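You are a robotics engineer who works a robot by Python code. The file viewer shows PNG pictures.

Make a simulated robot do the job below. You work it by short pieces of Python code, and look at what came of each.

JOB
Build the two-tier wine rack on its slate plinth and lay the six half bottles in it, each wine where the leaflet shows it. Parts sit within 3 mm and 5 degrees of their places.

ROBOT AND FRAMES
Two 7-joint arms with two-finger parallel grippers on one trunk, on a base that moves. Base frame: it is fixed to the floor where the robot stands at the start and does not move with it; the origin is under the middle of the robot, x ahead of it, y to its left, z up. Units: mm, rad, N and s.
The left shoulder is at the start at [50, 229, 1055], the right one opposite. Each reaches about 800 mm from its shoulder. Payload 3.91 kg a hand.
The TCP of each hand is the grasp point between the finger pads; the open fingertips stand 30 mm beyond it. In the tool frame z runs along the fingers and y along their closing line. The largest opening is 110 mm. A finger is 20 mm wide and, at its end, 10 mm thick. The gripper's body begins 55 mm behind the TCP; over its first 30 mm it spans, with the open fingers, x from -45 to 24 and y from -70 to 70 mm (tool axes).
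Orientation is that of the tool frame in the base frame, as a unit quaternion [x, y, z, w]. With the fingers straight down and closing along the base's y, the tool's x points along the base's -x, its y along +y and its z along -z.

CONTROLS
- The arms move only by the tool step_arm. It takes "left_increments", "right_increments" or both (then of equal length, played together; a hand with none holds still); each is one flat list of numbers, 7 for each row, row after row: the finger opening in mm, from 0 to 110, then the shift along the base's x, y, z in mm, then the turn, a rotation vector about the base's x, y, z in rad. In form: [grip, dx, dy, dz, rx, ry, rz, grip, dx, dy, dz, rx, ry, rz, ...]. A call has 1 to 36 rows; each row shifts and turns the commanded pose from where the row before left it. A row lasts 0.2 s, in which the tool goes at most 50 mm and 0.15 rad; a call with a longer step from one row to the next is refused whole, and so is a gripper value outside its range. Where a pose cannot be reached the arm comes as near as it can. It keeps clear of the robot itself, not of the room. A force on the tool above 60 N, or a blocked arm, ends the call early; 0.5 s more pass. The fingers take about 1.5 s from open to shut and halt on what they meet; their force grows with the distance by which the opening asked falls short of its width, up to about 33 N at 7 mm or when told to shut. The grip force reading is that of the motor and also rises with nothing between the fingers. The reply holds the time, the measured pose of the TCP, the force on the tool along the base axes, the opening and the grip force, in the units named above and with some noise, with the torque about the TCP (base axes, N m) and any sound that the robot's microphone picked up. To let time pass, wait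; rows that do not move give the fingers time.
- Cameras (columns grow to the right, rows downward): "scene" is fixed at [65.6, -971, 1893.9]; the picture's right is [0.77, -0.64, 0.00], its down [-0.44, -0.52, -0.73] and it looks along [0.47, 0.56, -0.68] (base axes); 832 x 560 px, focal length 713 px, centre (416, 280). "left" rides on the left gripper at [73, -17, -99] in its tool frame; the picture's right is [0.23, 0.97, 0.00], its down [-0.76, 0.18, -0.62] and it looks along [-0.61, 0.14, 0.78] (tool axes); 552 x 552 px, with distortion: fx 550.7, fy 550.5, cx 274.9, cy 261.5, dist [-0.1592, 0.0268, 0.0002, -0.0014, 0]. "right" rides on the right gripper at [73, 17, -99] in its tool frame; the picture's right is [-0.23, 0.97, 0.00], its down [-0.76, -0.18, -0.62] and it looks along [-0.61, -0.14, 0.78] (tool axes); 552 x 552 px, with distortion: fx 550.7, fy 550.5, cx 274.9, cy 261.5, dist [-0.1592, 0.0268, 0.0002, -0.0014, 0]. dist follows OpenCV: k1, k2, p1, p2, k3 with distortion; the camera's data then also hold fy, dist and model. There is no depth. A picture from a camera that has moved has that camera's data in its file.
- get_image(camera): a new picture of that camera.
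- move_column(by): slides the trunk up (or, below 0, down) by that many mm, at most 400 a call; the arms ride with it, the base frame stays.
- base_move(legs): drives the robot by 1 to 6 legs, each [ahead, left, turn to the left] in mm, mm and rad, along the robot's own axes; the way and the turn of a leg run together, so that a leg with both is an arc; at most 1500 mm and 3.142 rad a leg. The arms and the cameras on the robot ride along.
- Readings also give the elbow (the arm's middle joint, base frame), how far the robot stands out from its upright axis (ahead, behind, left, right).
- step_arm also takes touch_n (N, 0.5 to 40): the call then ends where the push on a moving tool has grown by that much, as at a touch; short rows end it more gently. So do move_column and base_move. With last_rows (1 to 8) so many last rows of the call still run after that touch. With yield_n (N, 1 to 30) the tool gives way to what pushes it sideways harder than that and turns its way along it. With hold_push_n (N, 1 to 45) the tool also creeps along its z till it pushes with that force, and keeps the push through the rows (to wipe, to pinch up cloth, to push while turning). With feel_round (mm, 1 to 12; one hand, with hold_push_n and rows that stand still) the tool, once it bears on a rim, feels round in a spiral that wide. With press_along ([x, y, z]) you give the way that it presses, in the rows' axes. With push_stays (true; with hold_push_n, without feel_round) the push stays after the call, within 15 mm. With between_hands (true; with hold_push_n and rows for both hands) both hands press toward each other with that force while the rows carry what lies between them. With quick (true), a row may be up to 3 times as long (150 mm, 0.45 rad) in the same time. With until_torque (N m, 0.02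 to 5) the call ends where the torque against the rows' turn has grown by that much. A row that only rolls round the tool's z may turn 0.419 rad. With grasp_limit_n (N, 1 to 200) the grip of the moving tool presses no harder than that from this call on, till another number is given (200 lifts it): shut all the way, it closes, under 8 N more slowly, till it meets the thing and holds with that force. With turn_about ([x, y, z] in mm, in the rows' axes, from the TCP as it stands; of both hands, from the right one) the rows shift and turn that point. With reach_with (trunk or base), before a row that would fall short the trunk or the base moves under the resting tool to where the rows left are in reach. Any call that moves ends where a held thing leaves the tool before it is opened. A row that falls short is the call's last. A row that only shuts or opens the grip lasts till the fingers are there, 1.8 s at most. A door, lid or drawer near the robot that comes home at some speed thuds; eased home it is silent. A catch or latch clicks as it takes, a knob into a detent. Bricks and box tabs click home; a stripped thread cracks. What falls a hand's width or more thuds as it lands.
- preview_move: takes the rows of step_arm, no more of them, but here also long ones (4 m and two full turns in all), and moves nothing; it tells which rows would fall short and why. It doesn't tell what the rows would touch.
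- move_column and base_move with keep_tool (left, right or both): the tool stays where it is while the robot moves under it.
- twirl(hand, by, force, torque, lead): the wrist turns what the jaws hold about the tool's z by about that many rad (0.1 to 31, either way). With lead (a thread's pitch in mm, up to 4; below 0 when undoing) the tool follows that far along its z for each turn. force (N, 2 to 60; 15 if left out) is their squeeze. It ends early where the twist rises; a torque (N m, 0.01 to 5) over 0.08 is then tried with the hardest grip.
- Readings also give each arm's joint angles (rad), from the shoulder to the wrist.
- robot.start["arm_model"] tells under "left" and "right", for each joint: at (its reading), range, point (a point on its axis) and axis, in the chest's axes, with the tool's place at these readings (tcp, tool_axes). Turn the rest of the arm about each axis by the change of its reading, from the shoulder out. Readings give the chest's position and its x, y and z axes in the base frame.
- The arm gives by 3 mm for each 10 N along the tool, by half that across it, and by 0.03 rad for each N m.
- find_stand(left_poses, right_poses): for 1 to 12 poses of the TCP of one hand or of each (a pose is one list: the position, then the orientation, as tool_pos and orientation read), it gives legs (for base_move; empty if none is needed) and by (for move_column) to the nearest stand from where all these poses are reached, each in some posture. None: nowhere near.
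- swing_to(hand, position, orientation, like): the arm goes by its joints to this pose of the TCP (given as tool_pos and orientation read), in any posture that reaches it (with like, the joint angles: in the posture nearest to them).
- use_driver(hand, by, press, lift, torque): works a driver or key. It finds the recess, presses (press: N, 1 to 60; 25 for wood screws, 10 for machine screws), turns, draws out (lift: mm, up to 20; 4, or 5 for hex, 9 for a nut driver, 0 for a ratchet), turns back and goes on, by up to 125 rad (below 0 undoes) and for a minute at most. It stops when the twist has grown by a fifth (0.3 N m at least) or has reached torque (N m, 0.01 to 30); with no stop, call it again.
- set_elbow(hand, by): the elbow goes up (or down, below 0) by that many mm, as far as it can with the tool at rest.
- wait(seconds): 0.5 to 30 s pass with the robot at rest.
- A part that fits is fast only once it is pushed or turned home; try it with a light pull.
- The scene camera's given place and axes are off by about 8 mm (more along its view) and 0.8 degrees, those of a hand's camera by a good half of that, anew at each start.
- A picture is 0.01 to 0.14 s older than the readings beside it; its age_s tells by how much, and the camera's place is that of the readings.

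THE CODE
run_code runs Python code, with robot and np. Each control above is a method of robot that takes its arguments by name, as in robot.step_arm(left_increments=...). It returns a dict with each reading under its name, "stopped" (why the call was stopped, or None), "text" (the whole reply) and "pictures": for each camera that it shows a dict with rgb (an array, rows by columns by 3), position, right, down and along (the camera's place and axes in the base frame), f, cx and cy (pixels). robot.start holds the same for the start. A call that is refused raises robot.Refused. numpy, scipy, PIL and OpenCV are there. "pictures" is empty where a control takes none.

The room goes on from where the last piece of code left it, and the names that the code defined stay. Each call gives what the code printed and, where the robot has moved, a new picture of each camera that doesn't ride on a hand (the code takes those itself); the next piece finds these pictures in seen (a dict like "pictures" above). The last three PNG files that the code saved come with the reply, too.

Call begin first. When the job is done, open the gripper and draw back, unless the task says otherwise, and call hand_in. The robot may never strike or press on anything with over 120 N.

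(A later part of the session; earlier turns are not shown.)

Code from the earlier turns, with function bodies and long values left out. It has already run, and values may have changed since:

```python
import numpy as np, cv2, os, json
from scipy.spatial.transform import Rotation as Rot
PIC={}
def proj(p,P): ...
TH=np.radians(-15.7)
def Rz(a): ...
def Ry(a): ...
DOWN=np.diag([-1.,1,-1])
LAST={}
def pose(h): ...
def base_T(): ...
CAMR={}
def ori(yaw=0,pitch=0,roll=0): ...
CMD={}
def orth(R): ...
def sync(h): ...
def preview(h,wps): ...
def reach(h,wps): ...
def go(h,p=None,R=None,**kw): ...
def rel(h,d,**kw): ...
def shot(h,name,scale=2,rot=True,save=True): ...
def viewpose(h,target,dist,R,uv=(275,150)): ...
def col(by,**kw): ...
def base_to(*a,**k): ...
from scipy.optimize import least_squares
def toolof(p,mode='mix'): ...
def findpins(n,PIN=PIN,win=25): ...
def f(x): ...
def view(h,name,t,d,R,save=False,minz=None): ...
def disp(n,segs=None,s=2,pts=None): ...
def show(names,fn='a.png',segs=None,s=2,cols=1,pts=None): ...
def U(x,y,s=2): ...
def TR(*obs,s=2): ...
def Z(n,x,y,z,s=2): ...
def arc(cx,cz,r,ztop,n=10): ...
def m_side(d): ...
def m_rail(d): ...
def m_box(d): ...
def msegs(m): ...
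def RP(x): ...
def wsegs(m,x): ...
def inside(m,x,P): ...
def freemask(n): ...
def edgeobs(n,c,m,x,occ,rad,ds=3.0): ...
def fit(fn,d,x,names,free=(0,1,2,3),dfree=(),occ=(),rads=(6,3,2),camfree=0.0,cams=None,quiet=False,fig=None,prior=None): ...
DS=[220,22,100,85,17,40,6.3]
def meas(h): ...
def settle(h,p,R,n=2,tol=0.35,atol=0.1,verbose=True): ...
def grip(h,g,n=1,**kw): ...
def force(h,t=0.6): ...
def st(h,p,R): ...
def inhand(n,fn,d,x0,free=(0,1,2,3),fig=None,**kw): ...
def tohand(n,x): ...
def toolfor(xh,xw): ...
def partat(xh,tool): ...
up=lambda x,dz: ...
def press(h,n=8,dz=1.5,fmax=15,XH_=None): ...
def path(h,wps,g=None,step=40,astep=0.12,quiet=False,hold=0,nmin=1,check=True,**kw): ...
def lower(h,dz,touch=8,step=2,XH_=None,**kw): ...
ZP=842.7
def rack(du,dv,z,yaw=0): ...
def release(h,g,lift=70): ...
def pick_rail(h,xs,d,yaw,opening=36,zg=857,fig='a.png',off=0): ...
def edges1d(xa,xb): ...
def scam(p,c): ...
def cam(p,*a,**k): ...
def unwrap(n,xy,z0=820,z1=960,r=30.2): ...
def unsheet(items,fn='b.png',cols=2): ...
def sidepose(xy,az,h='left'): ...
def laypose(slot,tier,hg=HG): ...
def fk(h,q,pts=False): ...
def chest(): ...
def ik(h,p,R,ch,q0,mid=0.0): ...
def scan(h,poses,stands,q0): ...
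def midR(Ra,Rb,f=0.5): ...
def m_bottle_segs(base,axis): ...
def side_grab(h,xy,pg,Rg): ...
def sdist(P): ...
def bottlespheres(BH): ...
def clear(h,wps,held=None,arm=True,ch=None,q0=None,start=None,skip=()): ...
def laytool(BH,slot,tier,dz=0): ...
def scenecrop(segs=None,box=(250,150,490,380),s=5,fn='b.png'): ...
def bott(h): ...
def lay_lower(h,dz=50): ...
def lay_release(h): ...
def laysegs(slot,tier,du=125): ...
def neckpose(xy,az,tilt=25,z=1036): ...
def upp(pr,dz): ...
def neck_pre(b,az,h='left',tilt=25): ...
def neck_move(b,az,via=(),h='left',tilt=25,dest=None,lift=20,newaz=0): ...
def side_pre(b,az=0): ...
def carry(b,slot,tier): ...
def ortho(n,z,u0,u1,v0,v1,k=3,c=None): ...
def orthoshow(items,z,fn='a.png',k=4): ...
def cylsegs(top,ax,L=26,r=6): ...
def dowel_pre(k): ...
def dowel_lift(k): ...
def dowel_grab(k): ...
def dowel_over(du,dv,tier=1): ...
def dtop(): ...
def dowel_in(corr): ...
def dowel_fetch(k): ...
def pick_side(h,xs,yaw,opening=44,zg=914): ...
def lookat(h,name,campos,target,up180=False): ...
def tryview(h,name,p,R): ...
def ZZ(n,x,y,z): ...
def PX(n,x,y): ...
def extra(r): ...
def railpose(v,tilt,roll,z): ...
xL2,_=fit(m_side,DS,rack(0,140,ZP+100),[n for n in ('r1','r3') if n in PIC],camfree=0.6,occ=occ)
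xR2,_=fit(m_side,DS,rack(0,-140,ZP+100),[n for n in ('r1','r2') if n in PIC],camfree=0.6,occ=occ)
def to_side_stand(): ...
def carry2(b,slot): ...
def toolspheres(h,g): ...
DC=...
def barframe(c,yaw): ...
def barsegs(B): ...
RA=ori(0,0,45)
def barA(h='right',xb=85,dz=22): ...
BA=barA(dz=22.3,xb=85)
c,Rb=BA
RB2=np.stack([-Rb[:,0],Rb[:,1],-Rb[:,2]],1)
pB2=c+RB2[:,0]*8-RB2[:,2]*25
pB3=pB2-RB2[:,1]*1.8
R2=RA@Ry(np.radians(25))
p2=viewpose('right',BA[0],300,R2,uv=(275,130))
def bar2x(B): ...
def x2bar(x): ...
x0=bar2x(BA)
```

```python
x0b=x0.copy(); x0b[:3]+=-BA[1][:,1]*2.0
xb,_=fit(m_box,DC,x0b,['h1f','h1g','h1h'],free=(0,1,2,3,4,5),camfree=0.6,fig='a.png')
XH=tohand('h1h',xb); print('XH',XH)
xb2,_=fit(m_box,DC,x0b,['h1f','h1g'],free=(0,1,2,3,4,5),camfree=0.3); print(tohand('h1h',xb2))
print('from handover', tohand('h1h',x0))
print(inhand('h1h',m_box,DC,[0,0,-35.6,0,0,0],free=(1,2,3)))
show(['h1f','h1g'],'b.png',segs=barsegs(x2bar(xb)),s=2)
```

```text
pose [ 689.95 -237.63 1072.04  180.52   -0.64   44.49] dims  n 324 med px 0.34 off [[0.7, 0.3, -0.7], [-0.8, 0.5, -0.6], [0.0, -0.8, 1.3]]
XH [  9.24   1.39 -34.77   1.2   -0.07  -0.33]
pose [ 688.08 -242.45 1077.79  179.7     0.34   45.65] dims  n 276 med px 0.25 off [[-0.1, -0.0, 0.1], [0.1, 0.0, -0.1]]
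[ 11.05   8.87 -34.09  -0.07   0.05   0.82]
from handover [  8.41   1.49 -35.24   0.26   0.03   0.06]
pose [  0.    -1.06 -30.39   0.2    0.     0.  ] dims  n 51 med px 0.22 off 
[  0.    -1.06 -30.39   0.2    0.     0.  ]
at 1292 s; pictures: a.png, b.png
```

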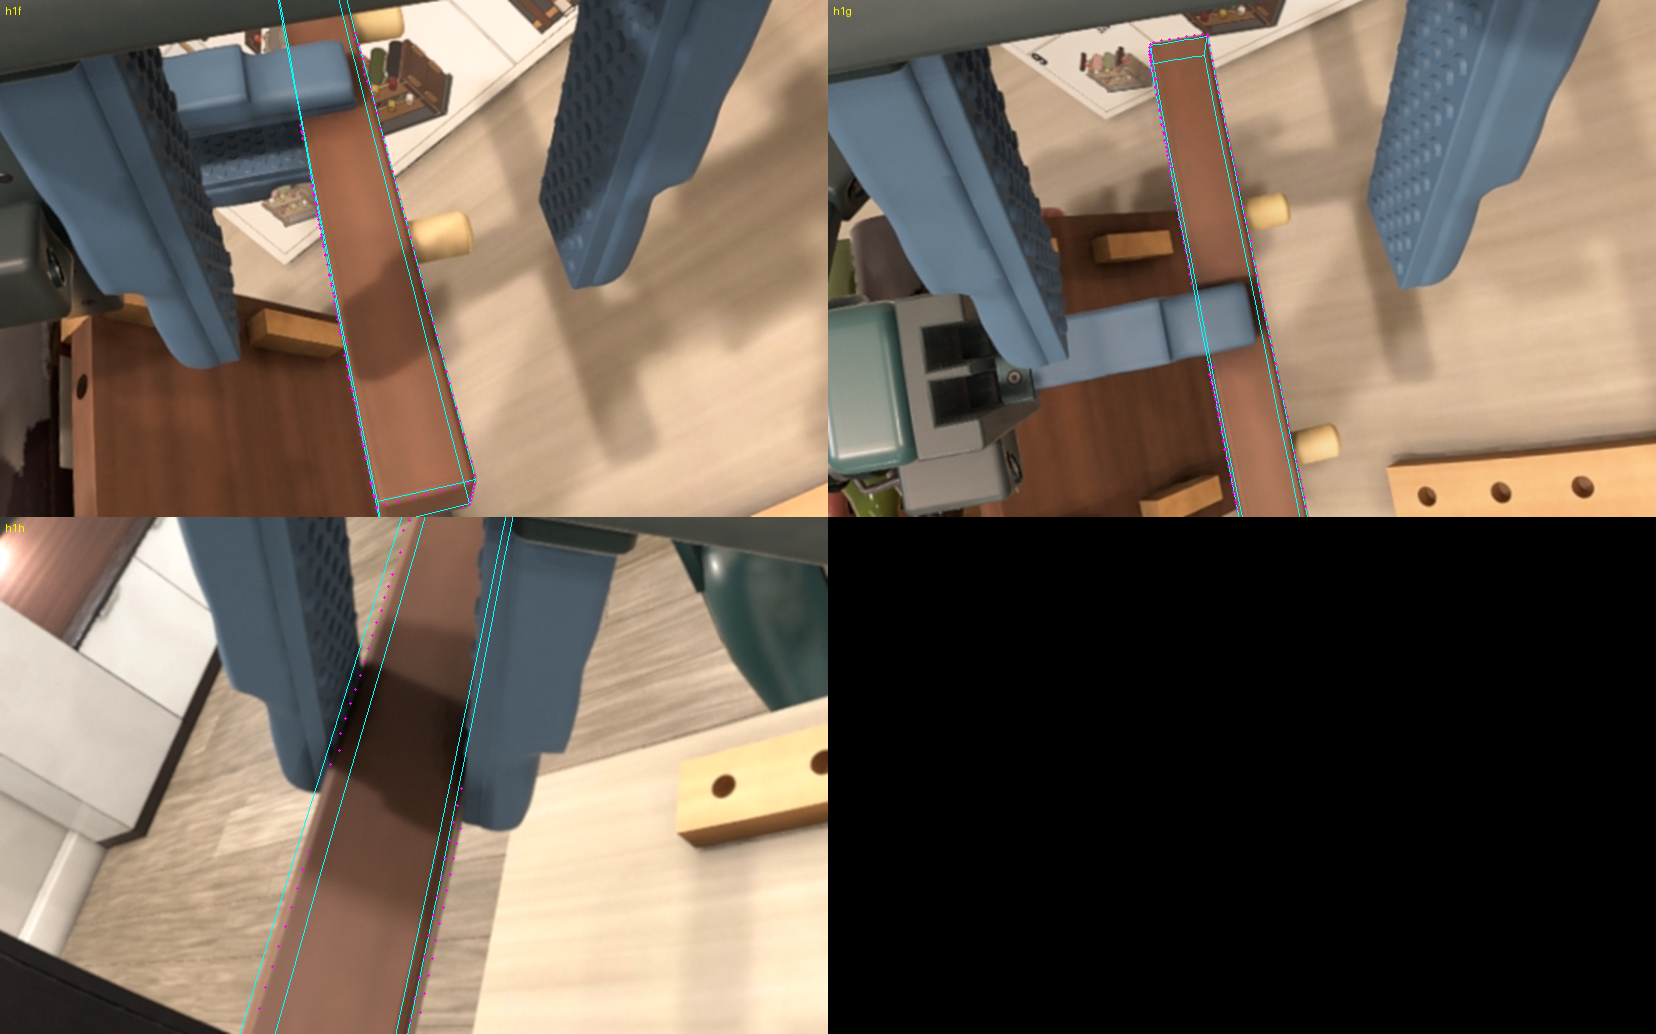

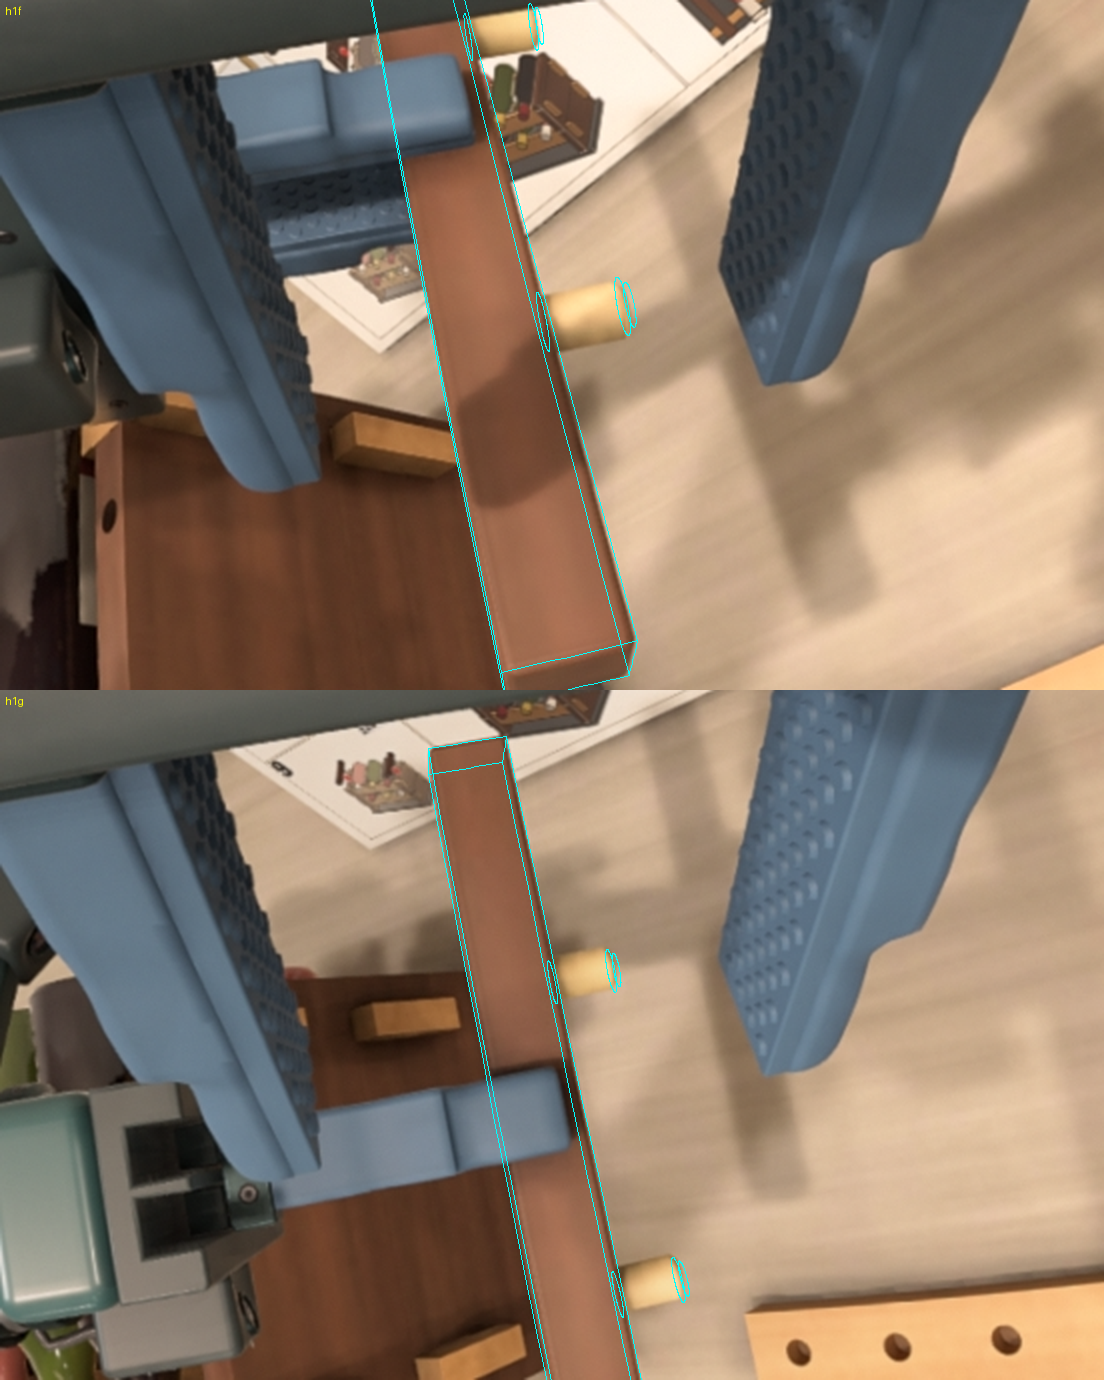

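```python
def handcams(nL,names):
    t,Rt=toolof(PIC[nL]); M=DOWN@Rt.T; C={}
    for n in names:
        a,Ra=toolof(PIC[n]); C[n]=cam(n,tool=(M@(a-t),M@Ra))
    return C
XHf,_=fit(m_box,DC,[8.6,-0.5,-35,0.2,0,0],['h1f','h1g'],free=(0,2,4),cams=handcams('h1h',['h1f','h1g']),camfree=0.5)
for n in ('h1f','h1g'):
    fit(m_box,DC,[8.6,-0.5,-35,0.2,0,0],[n],free=(0,2,4),cams=handcams('h1h',[n]))
print(inhand('h1h',m_box,DC,[8.6,-0.5,-35,0.2,0,0],free=(1,3)))
print(xR2,xL2)
HELDL=np.array([(x-8.6,0,25,16) for x in np.linspace(-110,110,12)]+[(-50,0,48,8),(34,0,48,8)],float)
RV=ori(180,0)
wpR=[(np.array([620,-420,1200.]),ori(0,0,45))]
clear('right',wpR)
wp=[(np.array([690,-200,1150.]),midR(RB2,RV,0.5)),(np.array([680,-170,1190.]),RV)]
clear('left',wp,HELDL)
print(preview('left',wp)['text'])
```

```text
pose [  8.73  -0.5  -34.61   0.2   -0.07   0.  ] dims  n 274 med px 0.47 off [[-0.5, -0.5, -0.1], [0.5, -0.6, 0.1]]
pose [  9.24  -0.5  -34.53   0.2   -0.15   0.  ] dims  n 119 med px 0.38 off 
pose [  7.88  -0.5  -34.83   0.2   -0.05   0.  ] dims  n 152 med px 0.55 off 
pose [  8.6   -0.88 -35.     0.16   0.     0.  ] dims  n 55 med px 0.26 off 
[  8.6   -0.88 -35.     0.16   0.     0.  ]
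[670.31   3.25 943.96   0.38   0.     0.  ] [670.87 283.36 943.6    0.36   0.     0.  ]
clearance [(('arm', 'cab'), 207), (('hand', 'cab'), 285), (('hand', 'leaflet'), 306), (('hand', 'dowels'), 306), (('hand', 'table'), 331)] joint margin 0.47
clearance [(('hand', 'rack'), 129), (('arm', 'top'), 148), (('hand', 'top'), 152), (('held', 'rack'), 167), (('arm', 'rack'), 178)] joint margin 0.35
every row is in reach
at 1292 s; pictures: scene
```

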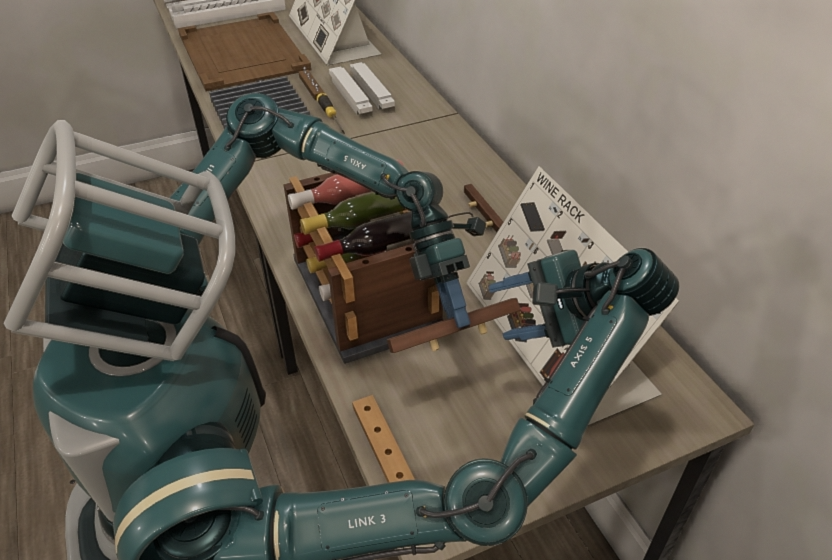

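```python
XH=np.array([8.6,-0.6,-35.1,0.18,-0.07,0])
path('right',wpR,quiet=True); path('left',wp,quiet=True)
xT=np.array([670.8,3.8,1043,180.3,0,0])
pT,RT=toolfor(XH,xT); print(pT,RT.round(3))
Rw=RA@Ry(np.radians(25)); 
Rw2=ori(0,0,60)@Ry(np.radians(30))
for Rv in (Rw,Rw2):
    pv=viewpose('right',[671,4,1050],280,Rv,uv=(275,150)); print(pv,(Rv@CAMR['right'][:,2]).round(2))
stands=[(u_,v_,z_) for u_ in (215,270) for v_ in (-230,-130,-30) for z_ in (1190,1250)]
scan('left',[(pT,RT),(pT+[0,0,100],RT)],stands,LAST['left_joint angles'])
scan('right',[(viewpose('right',[671,4,1050],280,Rv,uv=(275,150)),Rv) for Rv in (Rw,Rw2)],stands,LAST['right_joint angles'])
```

```text
[ 679.36    3.22 1078.11] [[ 1.  0.  0.]
 [ 0. -1.  0.]
 [ 0. -0. -1.]]
[ 688.8   -99.12 1170.1 ] [ 0.22  0.58 -0.78]
[ 702.49 -124.83 1138.24] [ 0.13  0.78 -0.61]
(215, -230, 1190) 0.47(j6) el[470, 220, 1270] 0.33(j6) el[460, 200, 1330]
(215, -230, 1250) 0.54(j6) el[480, 220, 1300] 0.41(j6) el[460, 210, 1350]
(215, -130, 1190) 0.53(j6) el[510, 250, 1290] 0.40(j6) el[490, 240, 1350]
(215, -130, 1250) 0.59(j6) el[530, 260, 1310] 0.47(j6) el[510, 250, 1370]
(215, -30, 1190) 0.56(j6) el[550, 270, 1300] 0.44(j6) el[520, 260, 1360]
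(215, -30, 1250) 0.61(j6) el[560, 270, 1320] 0.51(j6) el[540, 270, 1380]
(270, -230, 1190) 0.46(j6) el[500, 240, 1270] 0.32(j6) el[480, 230, 1320]
(270, -230, 1250) 0.50(j4) el[500, 250, 1290] 0.39(j6) el[490, 240, 1350]
(270, -130, 1190) 0.54(j6) el[550, 280, 1290] 0.41(j6) el[530, 260, 1350]
(270, -130, 1250) 0.55(j4) el[570, 280, 1310] 0.49(j6) el[550, 270, 1370]
(270, -30, 1190) 0.60(j6) el[590, 290, 1310] 0.47(j6) el[560, 280, 1370]
(270, -30, 1250) 0.64(j6) el[610, 290, 1320] 0.54(j6) el[580, 290, 1390]
(215, -230, 1190) 0.40(j2) el[570, -440, 1220] 0.43(j7) el[570, -460, 1160]
(215, -230, 1250) 0.42(j2) el[580, -450, 1240] 0.36(j7) el[570, -460, 1180]
(215, -130, 1190) 0.47(j6) el[570, -430, 1210] 0.41(j6) el[560, -440, 1150]
(215, -130, 1250) 0.52(j6) el[570, -430, 1230] 0.36(j7) el[550, -440, 1170]
(215, -30, 1190) 0.38(j6) el[540, -400, 1210] 0.29(j6) el[540, -400, 1150]
(215, -30, 1250) 0.42(j6) el[540, -400, 1230] 0.28(j7) el[530, -400, 1170]
(270, -230, 1190) 0.52(j2) el[630, -480, 1210] 0.57(j2) el[620, -490, 1130]
(270, -230, 1250) 0.53(j2) el[630, -480, 1230] 0.54(j7) el[610, -490, 1150]
(270, -130, 1190) 0.58(j6) el[610, -460, 1200] 0.52(j6) el[600, -470, 1120]
(270, -130, 1250) 0.62(j6) el[610, -470, 1220] 0.51(j7) el[590, -470, 1140]
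(270, -30, 1190) 0.48(j6) el[580, -430, 1200] 0.40(j6) el[570, -440, 1130]
(270, -30, 1250) 0.51(j6) el[570, -440, 1220] 0.40(j6) el[560, -430, 1150]
at 1295 s; pictures: scene
```

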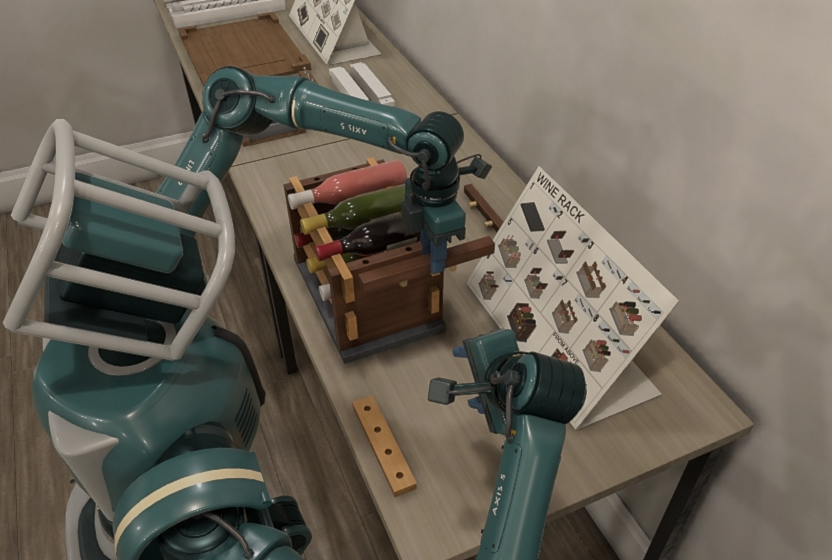

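```python
col(80); base_to(258,-130,0)
go('left',pT+[0,-38,75],RT,quiet=True); shot('left','s1',save=False)
go('left',pT+[50,38,95],RT,quiet=True); shot('left','s2',save=False)
pv=viewpose('right',[671,4,1045],330,Rw2,uv=(275,150)); print(pv)
clear('right',[(pv,Rw2)])
go('right',pv,Rw2,quiet=True,g=110); shot('right','s3',save=False)
show(['s1','s2','s3'],'a.png',segs=wsegs(m_side(DS),rack(0,-140,ZP+100)),s=1.5,cols=2)
```

```text
chest [145.6, -282.7, 1227.2] [-447.0, 56.0] None
  >> stopped in leg 1: the robot was blocked (the scanner: something stands in the base's way); the commanded pose is now the measured one
base [145.81 425.01   0.  ] stopped in leg 1: the robot was blocked (the scanner: something stands in the base's way); the commanded pose is now the measured one [564.0, 295.0, 348.0, 558.0]
UNREACH left hand would fall short: row 8, 9, 10, 11, 12, 13, 14, 15, 16, 17, 18, 19, 20, 21, 22, 23, 24, 25, 26, 27, 28, 29, 30, 31 (row 8: the arm is stretched; short by 27.0 mm and 0.035 rad; no clear posture reaches the last pose from here; with reach_with the robot looks for a place from which the rows are in reach)
Traceback (most recent call last):
  File "code136", line 2, in <module>
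    go('left',pT+[0,-38,75],RT,quiet=True); shot('left','s1',save=False)
    ~~^^^^^^^^^^^^^^^^^^^^^^^^^^^^^^^^^^^^
  File "code15", line 43, in go
    def go(h,p=None,R=None,**kw): return path(h,[(p,R)],**kw)
                                         ~~~~^^^^^^^^^^^^^^^^
  File "code35", line 3, in path
    if check and not reach(h,wps): raise RuntimeError('unreachable')
                                   ^^^^^^^^^^^^^^^^^^^^^^^^^^^^^^^^^
RuntimeError: unreachable
at 1302 s; pictures: scene
```

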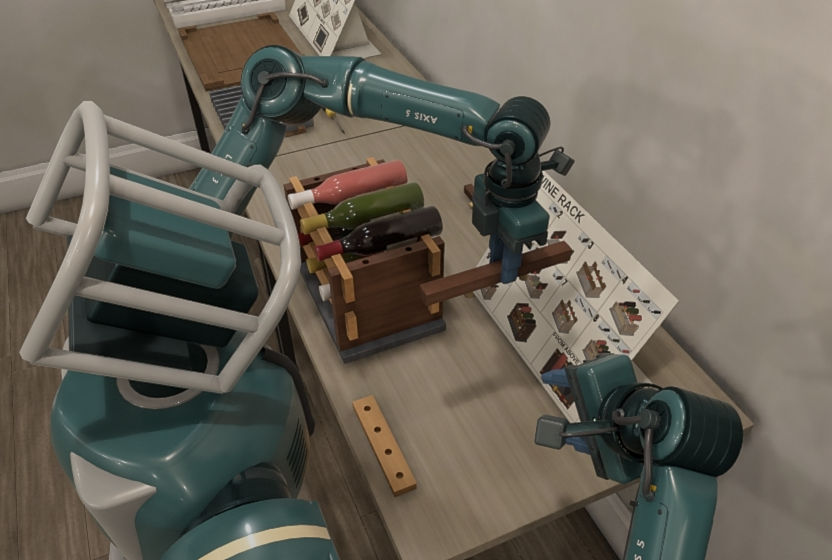

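```python
RT=Rz(TH)
import types,dis
used=set()
def gl(co):
    for i in dis.get_instructions(co):
        if i.opname=='LOAD_GLOBAL': used.add(i.argval)
    for k in co.co_consts:
        if isinstance(k,types.CodeType): gl(k)
G_=globals()
for k_,v_ in list(G_.items()):
    if isinstance(v_,types.FunctionType) and v_.__globals__ is G_: gl(v_.__code__)
print(sorted(k for k in used if k in G_ and not callable(G_[k]) and not isinstance(G_[k],types.ModuleType)))
sync('left'); sync('right')
print(base_T(),chest()[0],pose('left'),pose('right'))
```

```text
['AM', 'BACK', 'BH', 'BOT', 'CAL', 'CAMP', 'CAMR', 'CMD', 'CP0', 'DH', 'DOW', 'DOWN', 'DS', 'DZ', 'GRIP', 'HG', 'LAB', 'LAST', 'OBS', 'OBST', 'PIC', 'RC', 'RECT', 'RT', 'RY', 'Rd', 'Rg', 'SC', 'STAND', 'STG', 'TH', 'TILT', 'XH', 'Y', 'ZP', 'ZT', 'k', 'pg', 'robot', 'used', 'xrC']
[ 256.15 -369.16    0.  ] [ 255.14 -367.78 1226.5 ] (array([ 717.33, -304.76, 1269.9 ]), array([[ 1., -0., -0.],
       [-0., -1., -0.],
       [-0.,  0., -1.]])) (array([ 658.41, -554.11, 1279.4 ]), array([[-1.  , -0.  , -0.  ],
       [-0.  ,  0.71,  0.71],
       [-0.  ,  0.71, -0.71]]))
at 1302 s; pictures: none, as the robot has not moved
```

```python
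pT,RTg=toolfor(XH,xT)
base_to(250,-130,0)
assert abs(base_T()[1]+130)<15
go('left',pT+[0,-38,75],RTg,quiet=True); shot('left','s1',save=False)
go('left',pT+[50,38,95],RTg,quiet=True); shot('left','s2',save=False)
show(['s1','s2'],'a.png',segs=wsegs(m_side(DS),rack(0,-140,ZP+100)),s=1.7)
pv=viewpose('right',[671,4,1045],330,Rw2,uv=(275,150)); print(pv)
clear('right',[(pv,Rw2)])
```

```text
base [ 247.02 -134.89    0.01] None [564.0, 295.0, 347.0, 558.0]
[ 705.66 -165.22 1162.54]
clearance [(('hand', 'rack'), 154), (('hand', 'top'), 185), (('hand', 'leaflet'), 222), (('arm', 'leaflet'), 232), (('hand', 'prop'), 258)] joint margin 0.43
at 1308 s; pictures: scene, a.png
```

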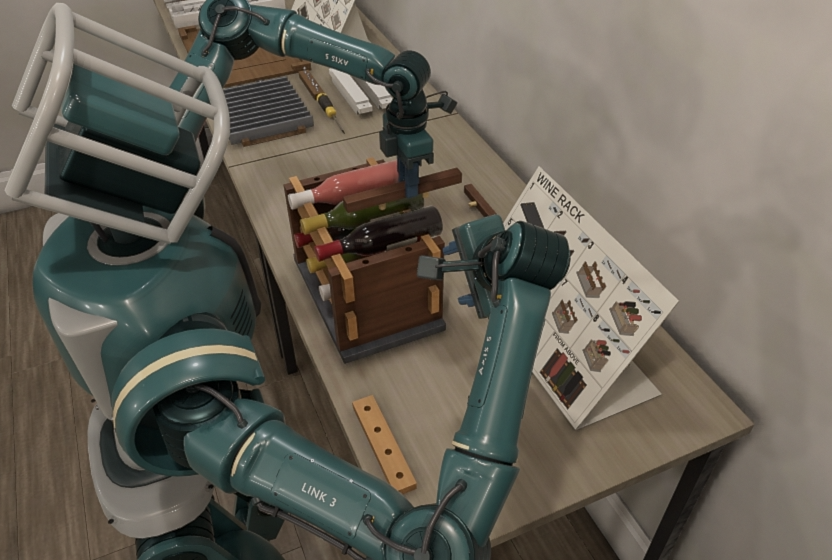

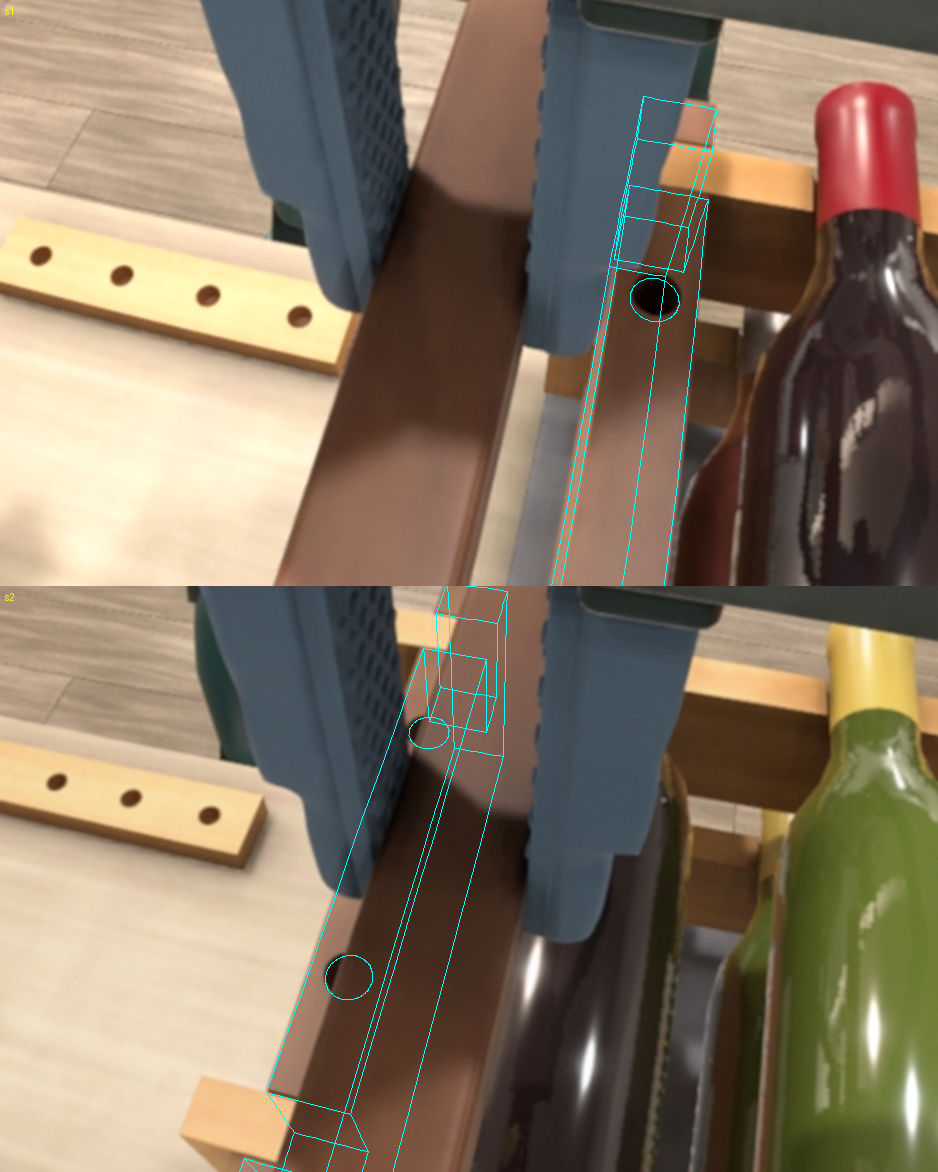

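```python
go('left',pT+[45,-55,70],RTg,quiet=True); shot('left','s3',save=False)
go('left',pT+[45,75,95],RTg,quiet=True); shot('left','s4',save=False)
show(['s3','s4'],'a.png',segs=wsegs(m_side(DS),rack(0,-140,ZP+100)),s=2)
def holefit(n,P,z,rad=9,k=8):
    c=cam(n); g=np.arange(-rad,rad+1e-6,1/k); A,B=np.meshgrid(g,g,indexing='ij')
    Q=np.c_[P[0]+A.ravel(),P[1]+B.ravel(),np.full(A.size,z)]; uv=proj(c,Q).astype(np.float32)
    I=cv2.remap(PIC[n]['rgb'],uv[:,0].reshape(A.shape),uv[:,1].reshape(A.shape),cv2.INTER_CUBIC).astype(float).sum(2)
    # strongest outward dark->light step along rays
    from scipy.ndimage import map_coordinates,gaussian_filter
    I=gaussian_filter(I,1.0); ctr=np.zeros(2)
    for it in range(3):
        pts=[];rr=np.arange(4,8.4,0.05)
        for a in np.linspace(0,2*np.pi,48,endpoint=False):
            q=ctr+np.outer(rr,[np.cos(a),np.sin(a)]); v=map_coordinates(I,((q+rad)*k).T,order=1,mode='nearest'); i=np.gradient(v).argmax(); pts.append(q[i])
        pts=np.array(pts); s=least_squares(lambda z_:np.linalg.norm(pts-z_[:2],axis=1)-z_[2],[*ctr,6.3],loss='cauchy',f_scale=0.2); ctr=s.x[:2]
    return np.array(P[:2])+ctr,s.x[2],np.median(np.abs(s.fun))
import cv2
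for n in ('s1','s3','s4'):
    for du in (-42,42):
        if n=='s1' and du>0: continue
        print(n,du,holefit(n,rack(du,-140,0),1043))
```

```text
s1 -42 (array([627.24,   4.62]), np.float64(6.2490862001094), np.float64(0.057685460556886614))
s3 -42 (array([627.34,   3.87]), np.float64(6.1774528113430565), np.float64(0.0908140077928814))
s3 42 (array([711.62,   4.26]), np.float64(6.283505232521155), np.float64(0.03548283001350905))
s4 -42 (array([630.28,   2.83]), np.float64(5.798421771183249), np.float64(0.9419651993916478))
s4 42 (array([712.47,   4.92]), np.float64(6.23205021458664), np.float64(0.08042896034588143))
at 1310 s; pictures: scene, a.png
```

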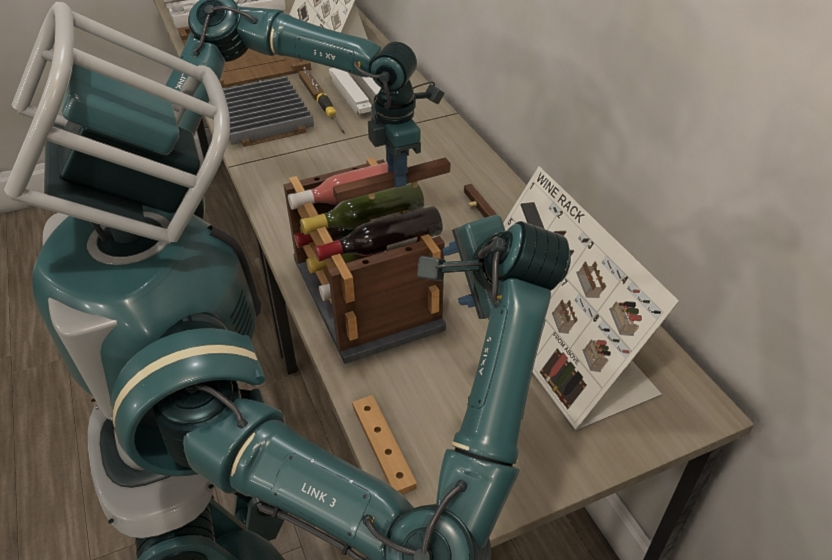

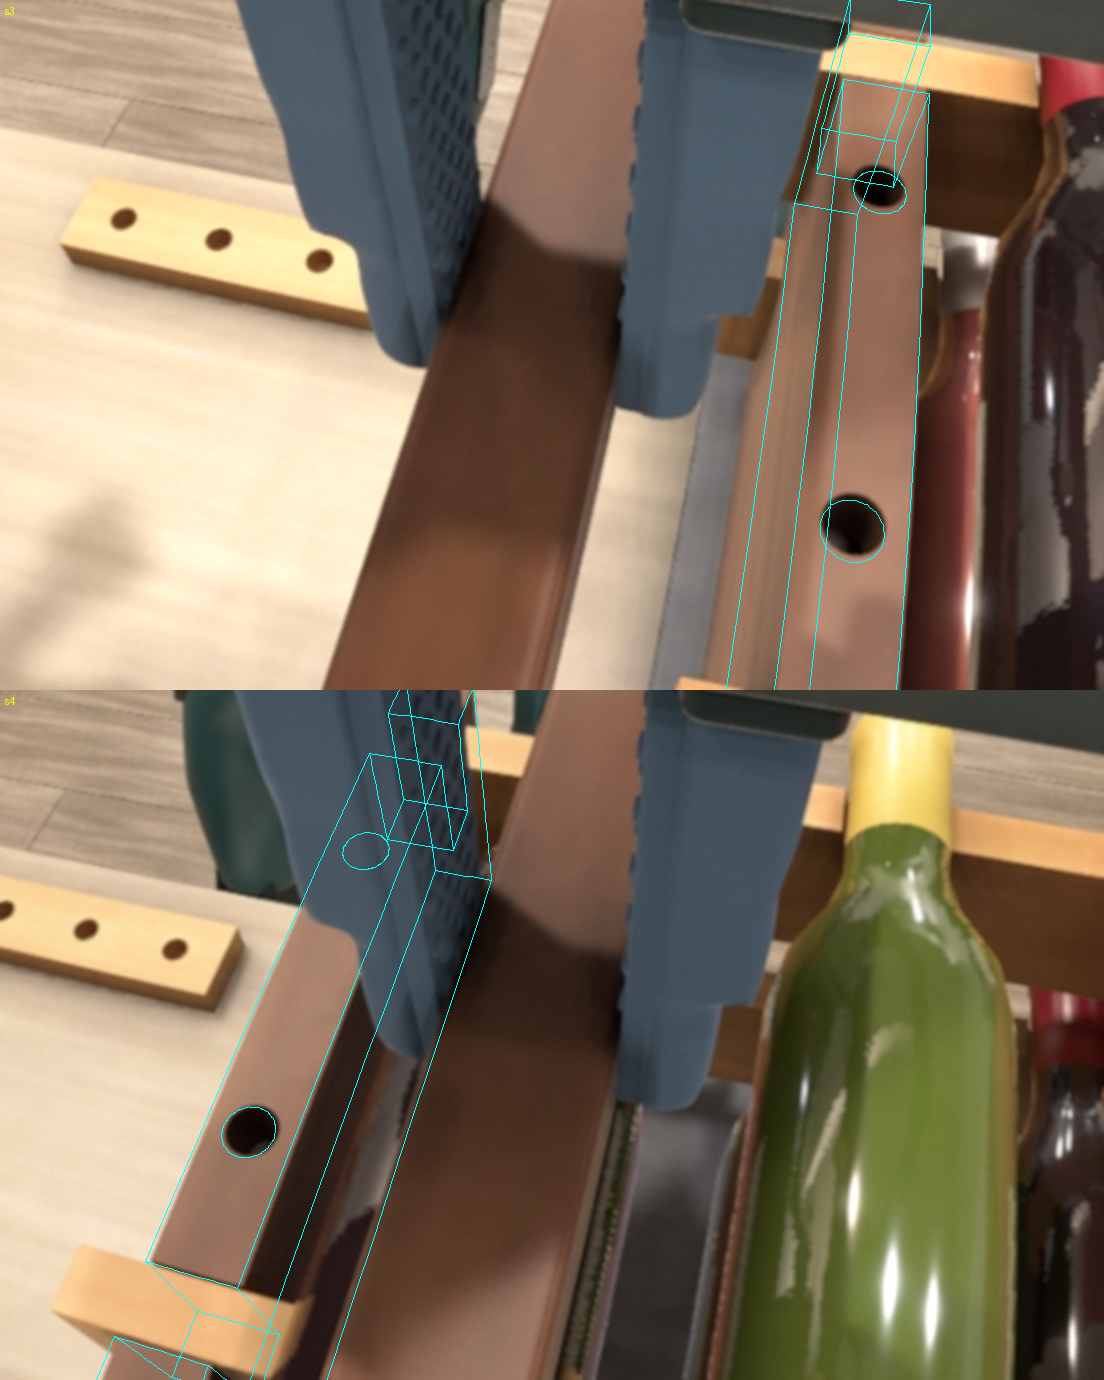

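```python
xT=np.array([670.2,4.4,1043.3,180.28,0,0])
pT,RTg=toolfor(XH,xT)
go('left',pT+[0,0,70],RTg,quiet=True); go('left',pT+[0,0,24],RTg,step=15,quiet=True); settle('left',pT+[0,0,24],RTg,2)
Rw3=ori(0,0,70)@Ry(np.radians(30))
pv=viewpose('right',[671,4,1045],250,Rw3,uv=(300,160)); print(pv)
clear('right',[(pv+[0,-80,20],Rw3),(pv,Rw3)])
path('right',[(pv+[0,-80,20],Rw3),(pv,Rw3)],quiet=True,g=110); shot('right','w1',save=False); shot('left','w1L',save=False)
def capsegs(x):
    p,R=RP(x); return barsegs((p+R[:,2]*11,R))
xn=partat(XH,meas('left')); print(xn)
show(['w1'],'a.png',segs=np.r_[capsegs(xn),wsegs(m_side(DS),up(xT,-100))],s=3)
show(['w1'],'b.png',s=3)
```

```text
settled left [ 678.      3.96 1102.67] err [-0.76  0.14  0.26] [-0.03 -0.15  0.32]
[ 694.09 -115.8  1087.41]
clearance [(('hand', 'rack'), 77), (('hand', 'top'), 113), (('arm', 'dowels'), 179), (('hand', 'leaflet'), 188), (('arm', 'leaflet'), 192)] joint margin 0.35
[ 669.55    4.38 1067.49 -179.39    0.15    0.02]
at 1315 s; pictures: scene, a.png, b.png
```

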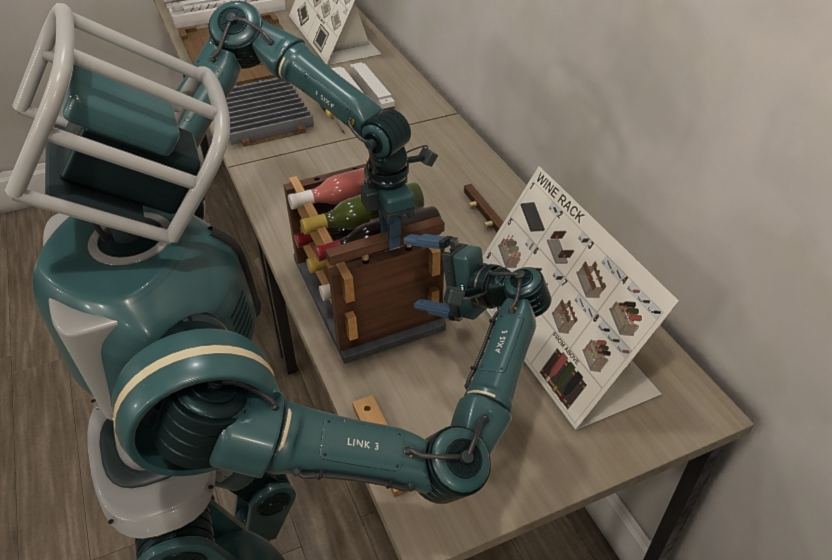

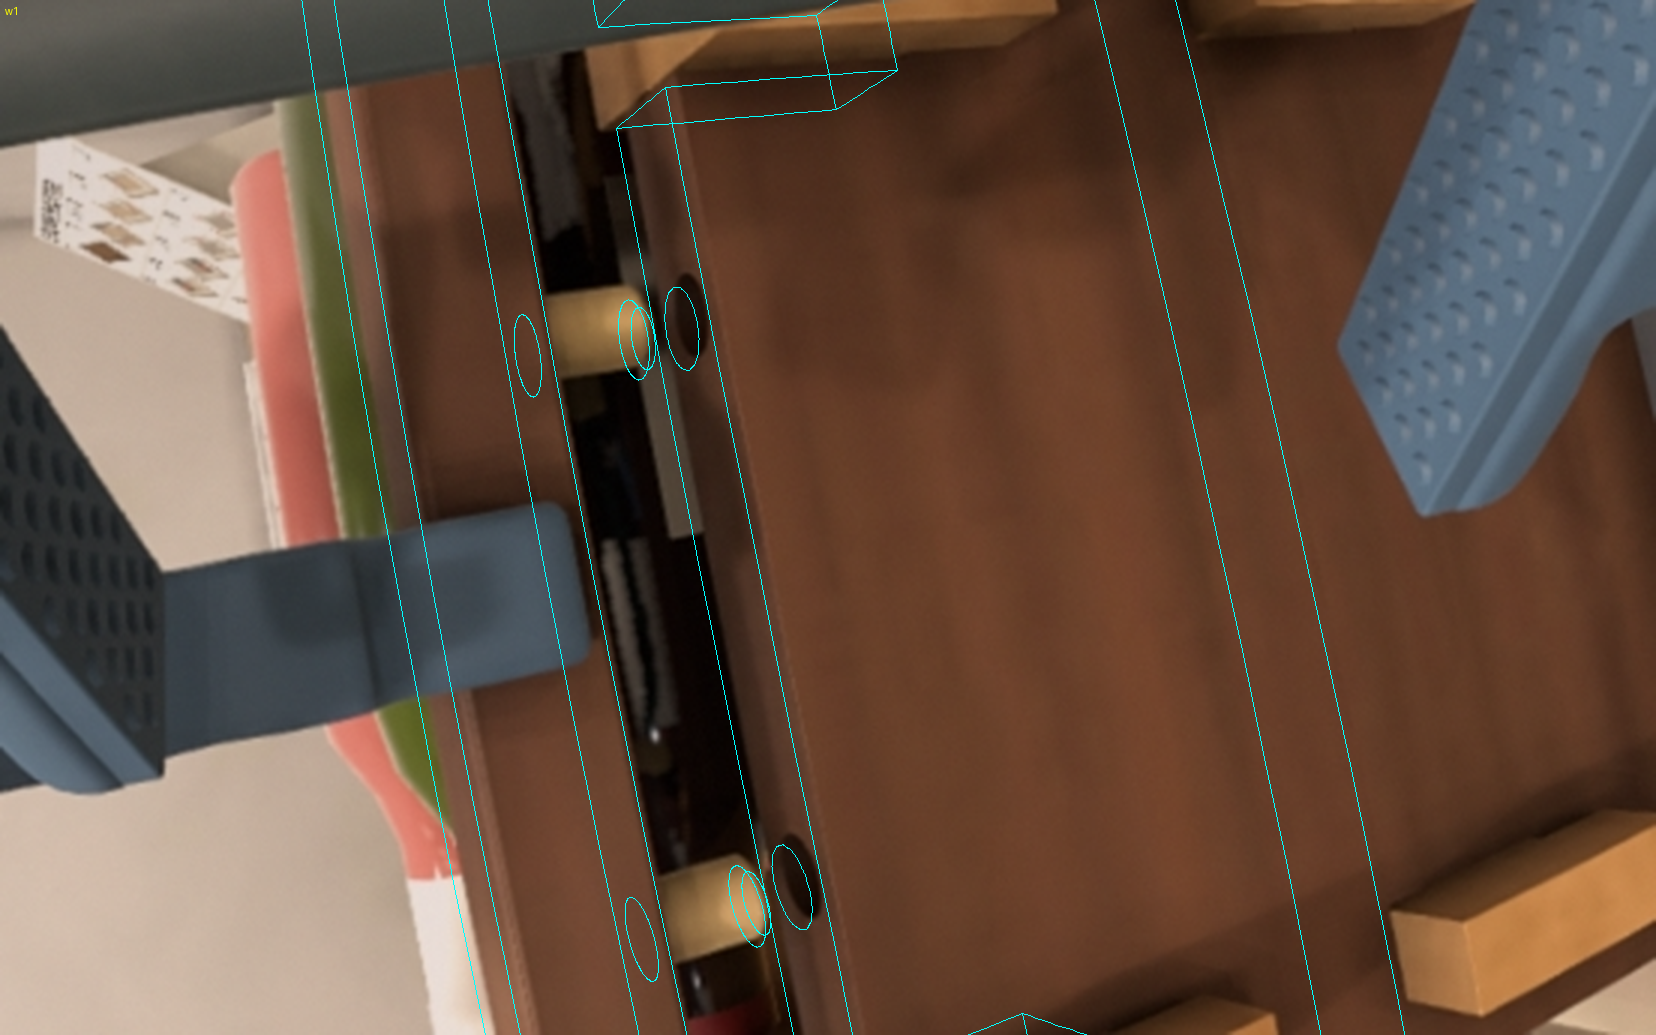

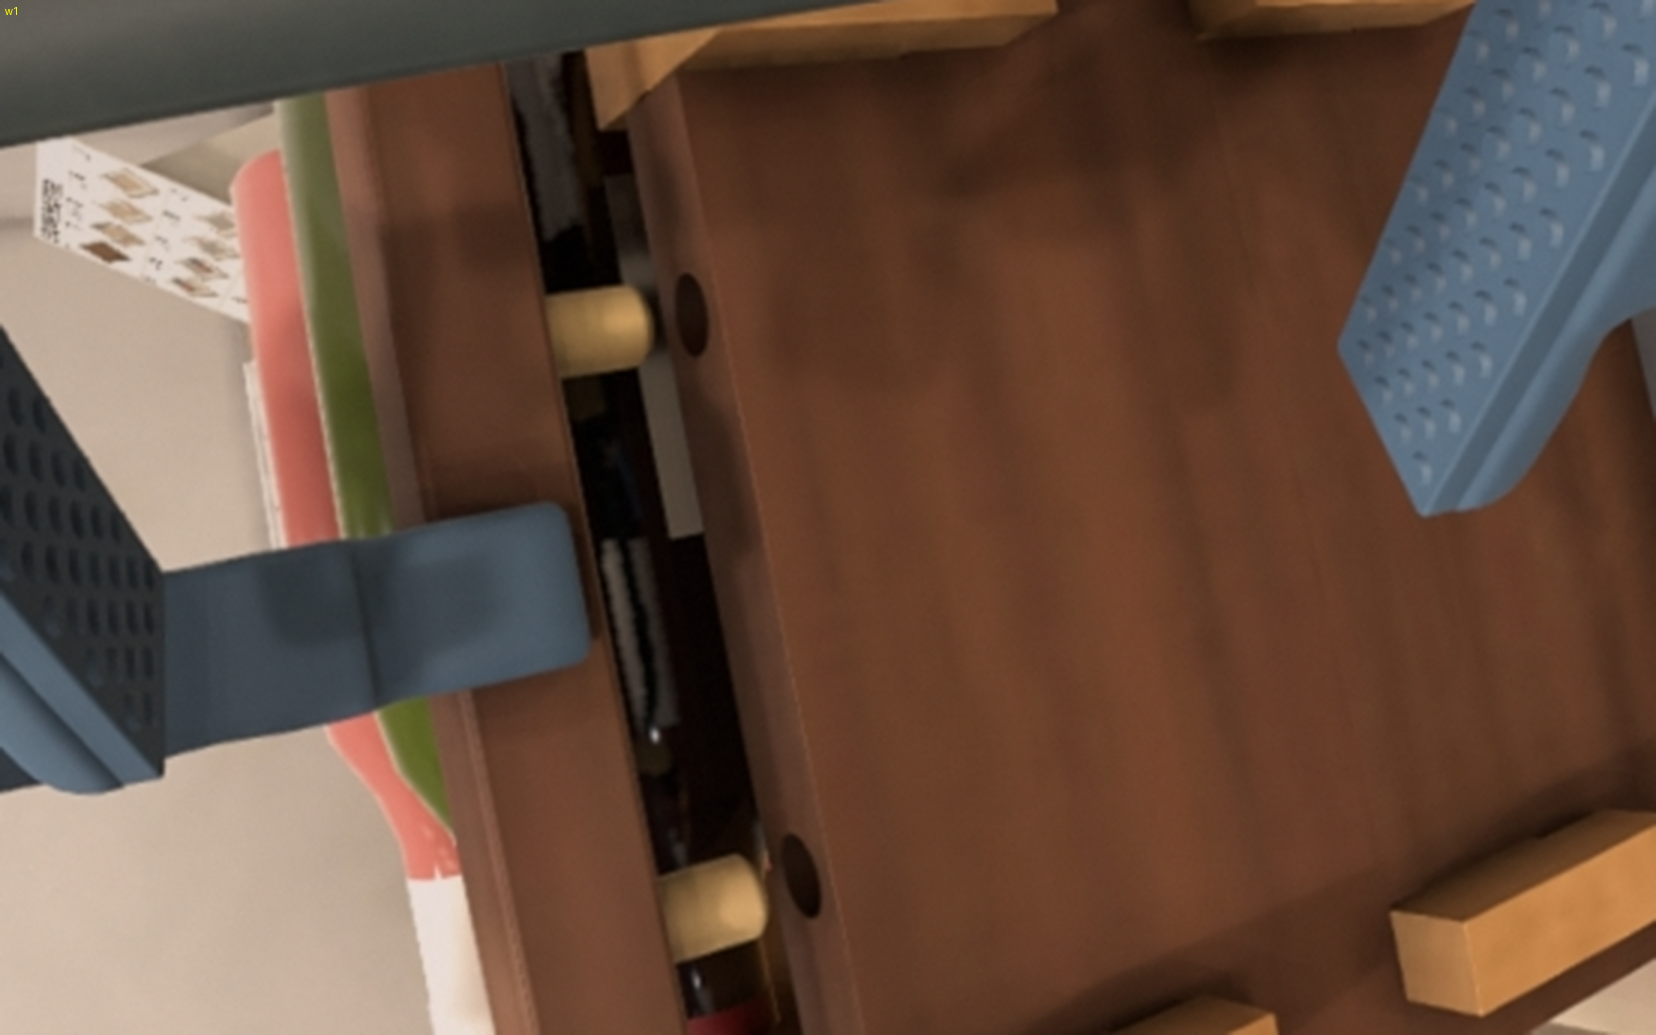

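```python
rel('left',[0.7,0,0],quiet=True)
lower('left',14,touch=7,step=2)
shot('right','w2',save=False)
show(['w2'],'a.png',s=2.5)
```

```text
stop: none F [-0.44  0.81 -1.  ] M [ 0.02 -0.01  0.  ] part [ 670.56    4.01 1054.   -179.32    0.05   -0.01]
at 1318 s; pictures: scene, a.png
```

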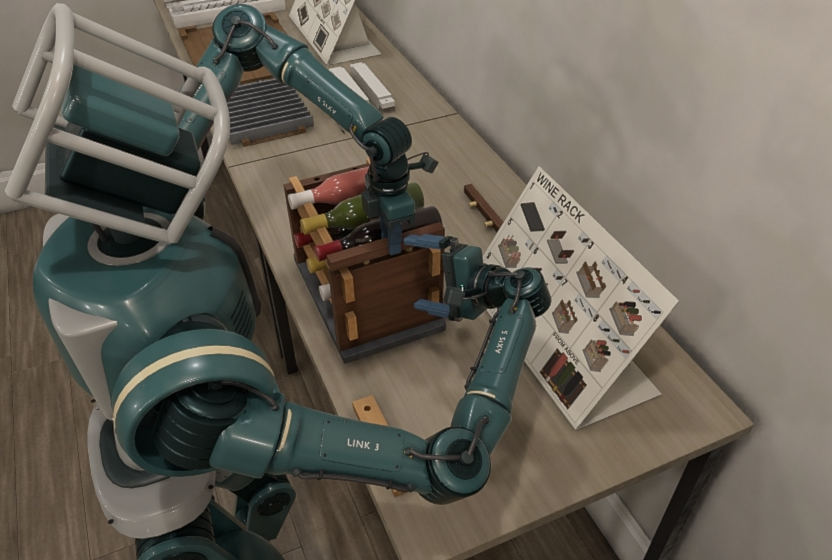

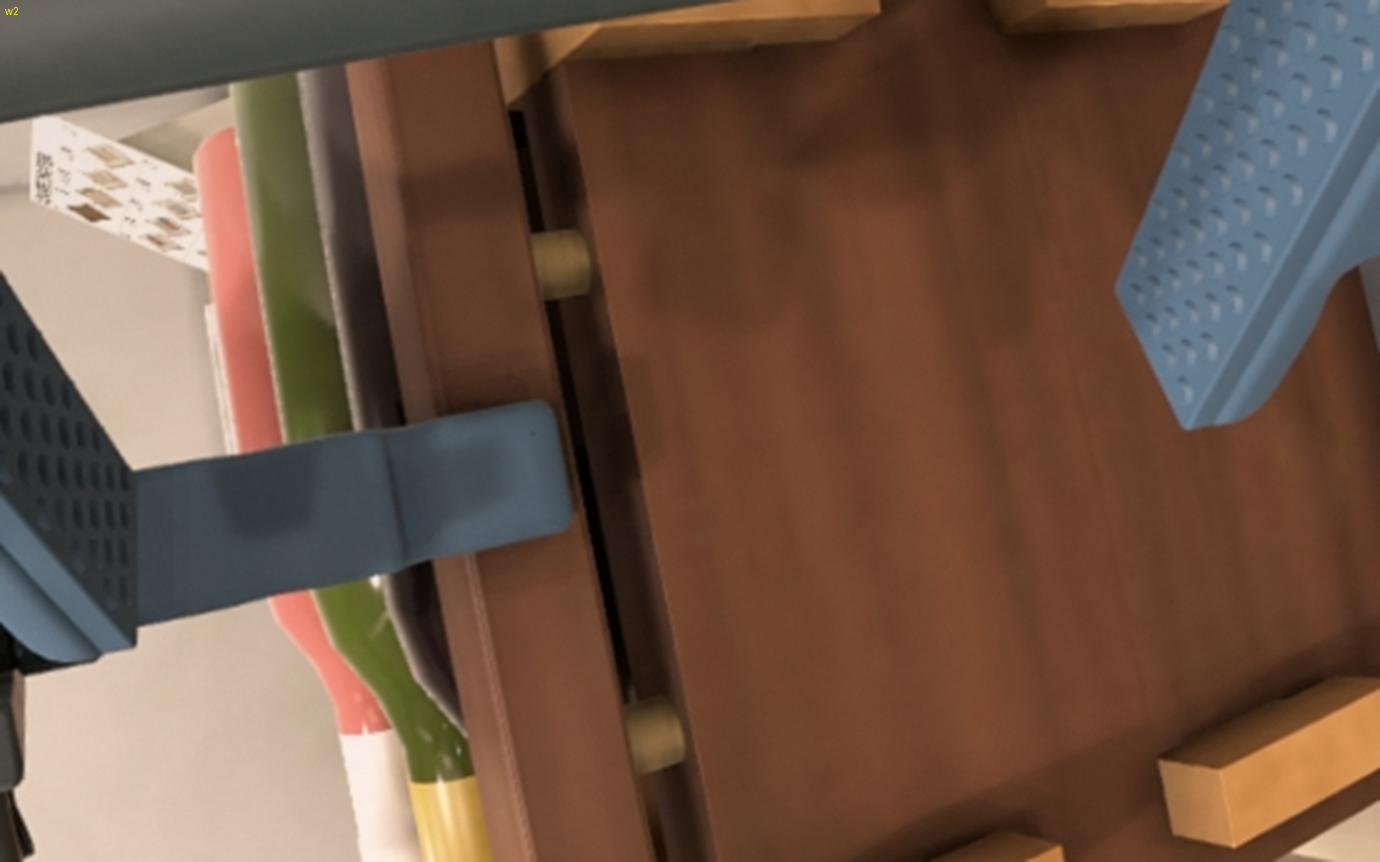

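```python
lower('left',13,touch=7,step=2)
press('left',n=6,dz=1.5,fmax=12)
shot('right','w3',save=False)
show(['w3'],'a.png',s=2.5)
```

```text
stop: none F [-0.07  0.6   5.2 ] M [ 0.02  0.19 -0.01] part [ 670.7     4.54 1043.04 -179.36   -0.02   -0.07]
cmd z 1075.1 F [-0.03  1.32  9.3 ] M [0.04 0.21 0.02] part [ 670.68    4.49 1043.03 -179.35   -0.01   -0.07]
cmd z 1073.6 F [-0.29  1.41 11.22] M [-0.01  0.23  0.  ] part [ 670.69    4.4  1043.01 -179.29   -0.04    0.05]
cmd z 1072.1 F [-0.66  2.41 15.34] M [0.02 0.22 0.01] part [ 670.81    3.81 1042.67 -179.33    0.12   -0.04]
at 1322 s; pictures: scene, a.png
```

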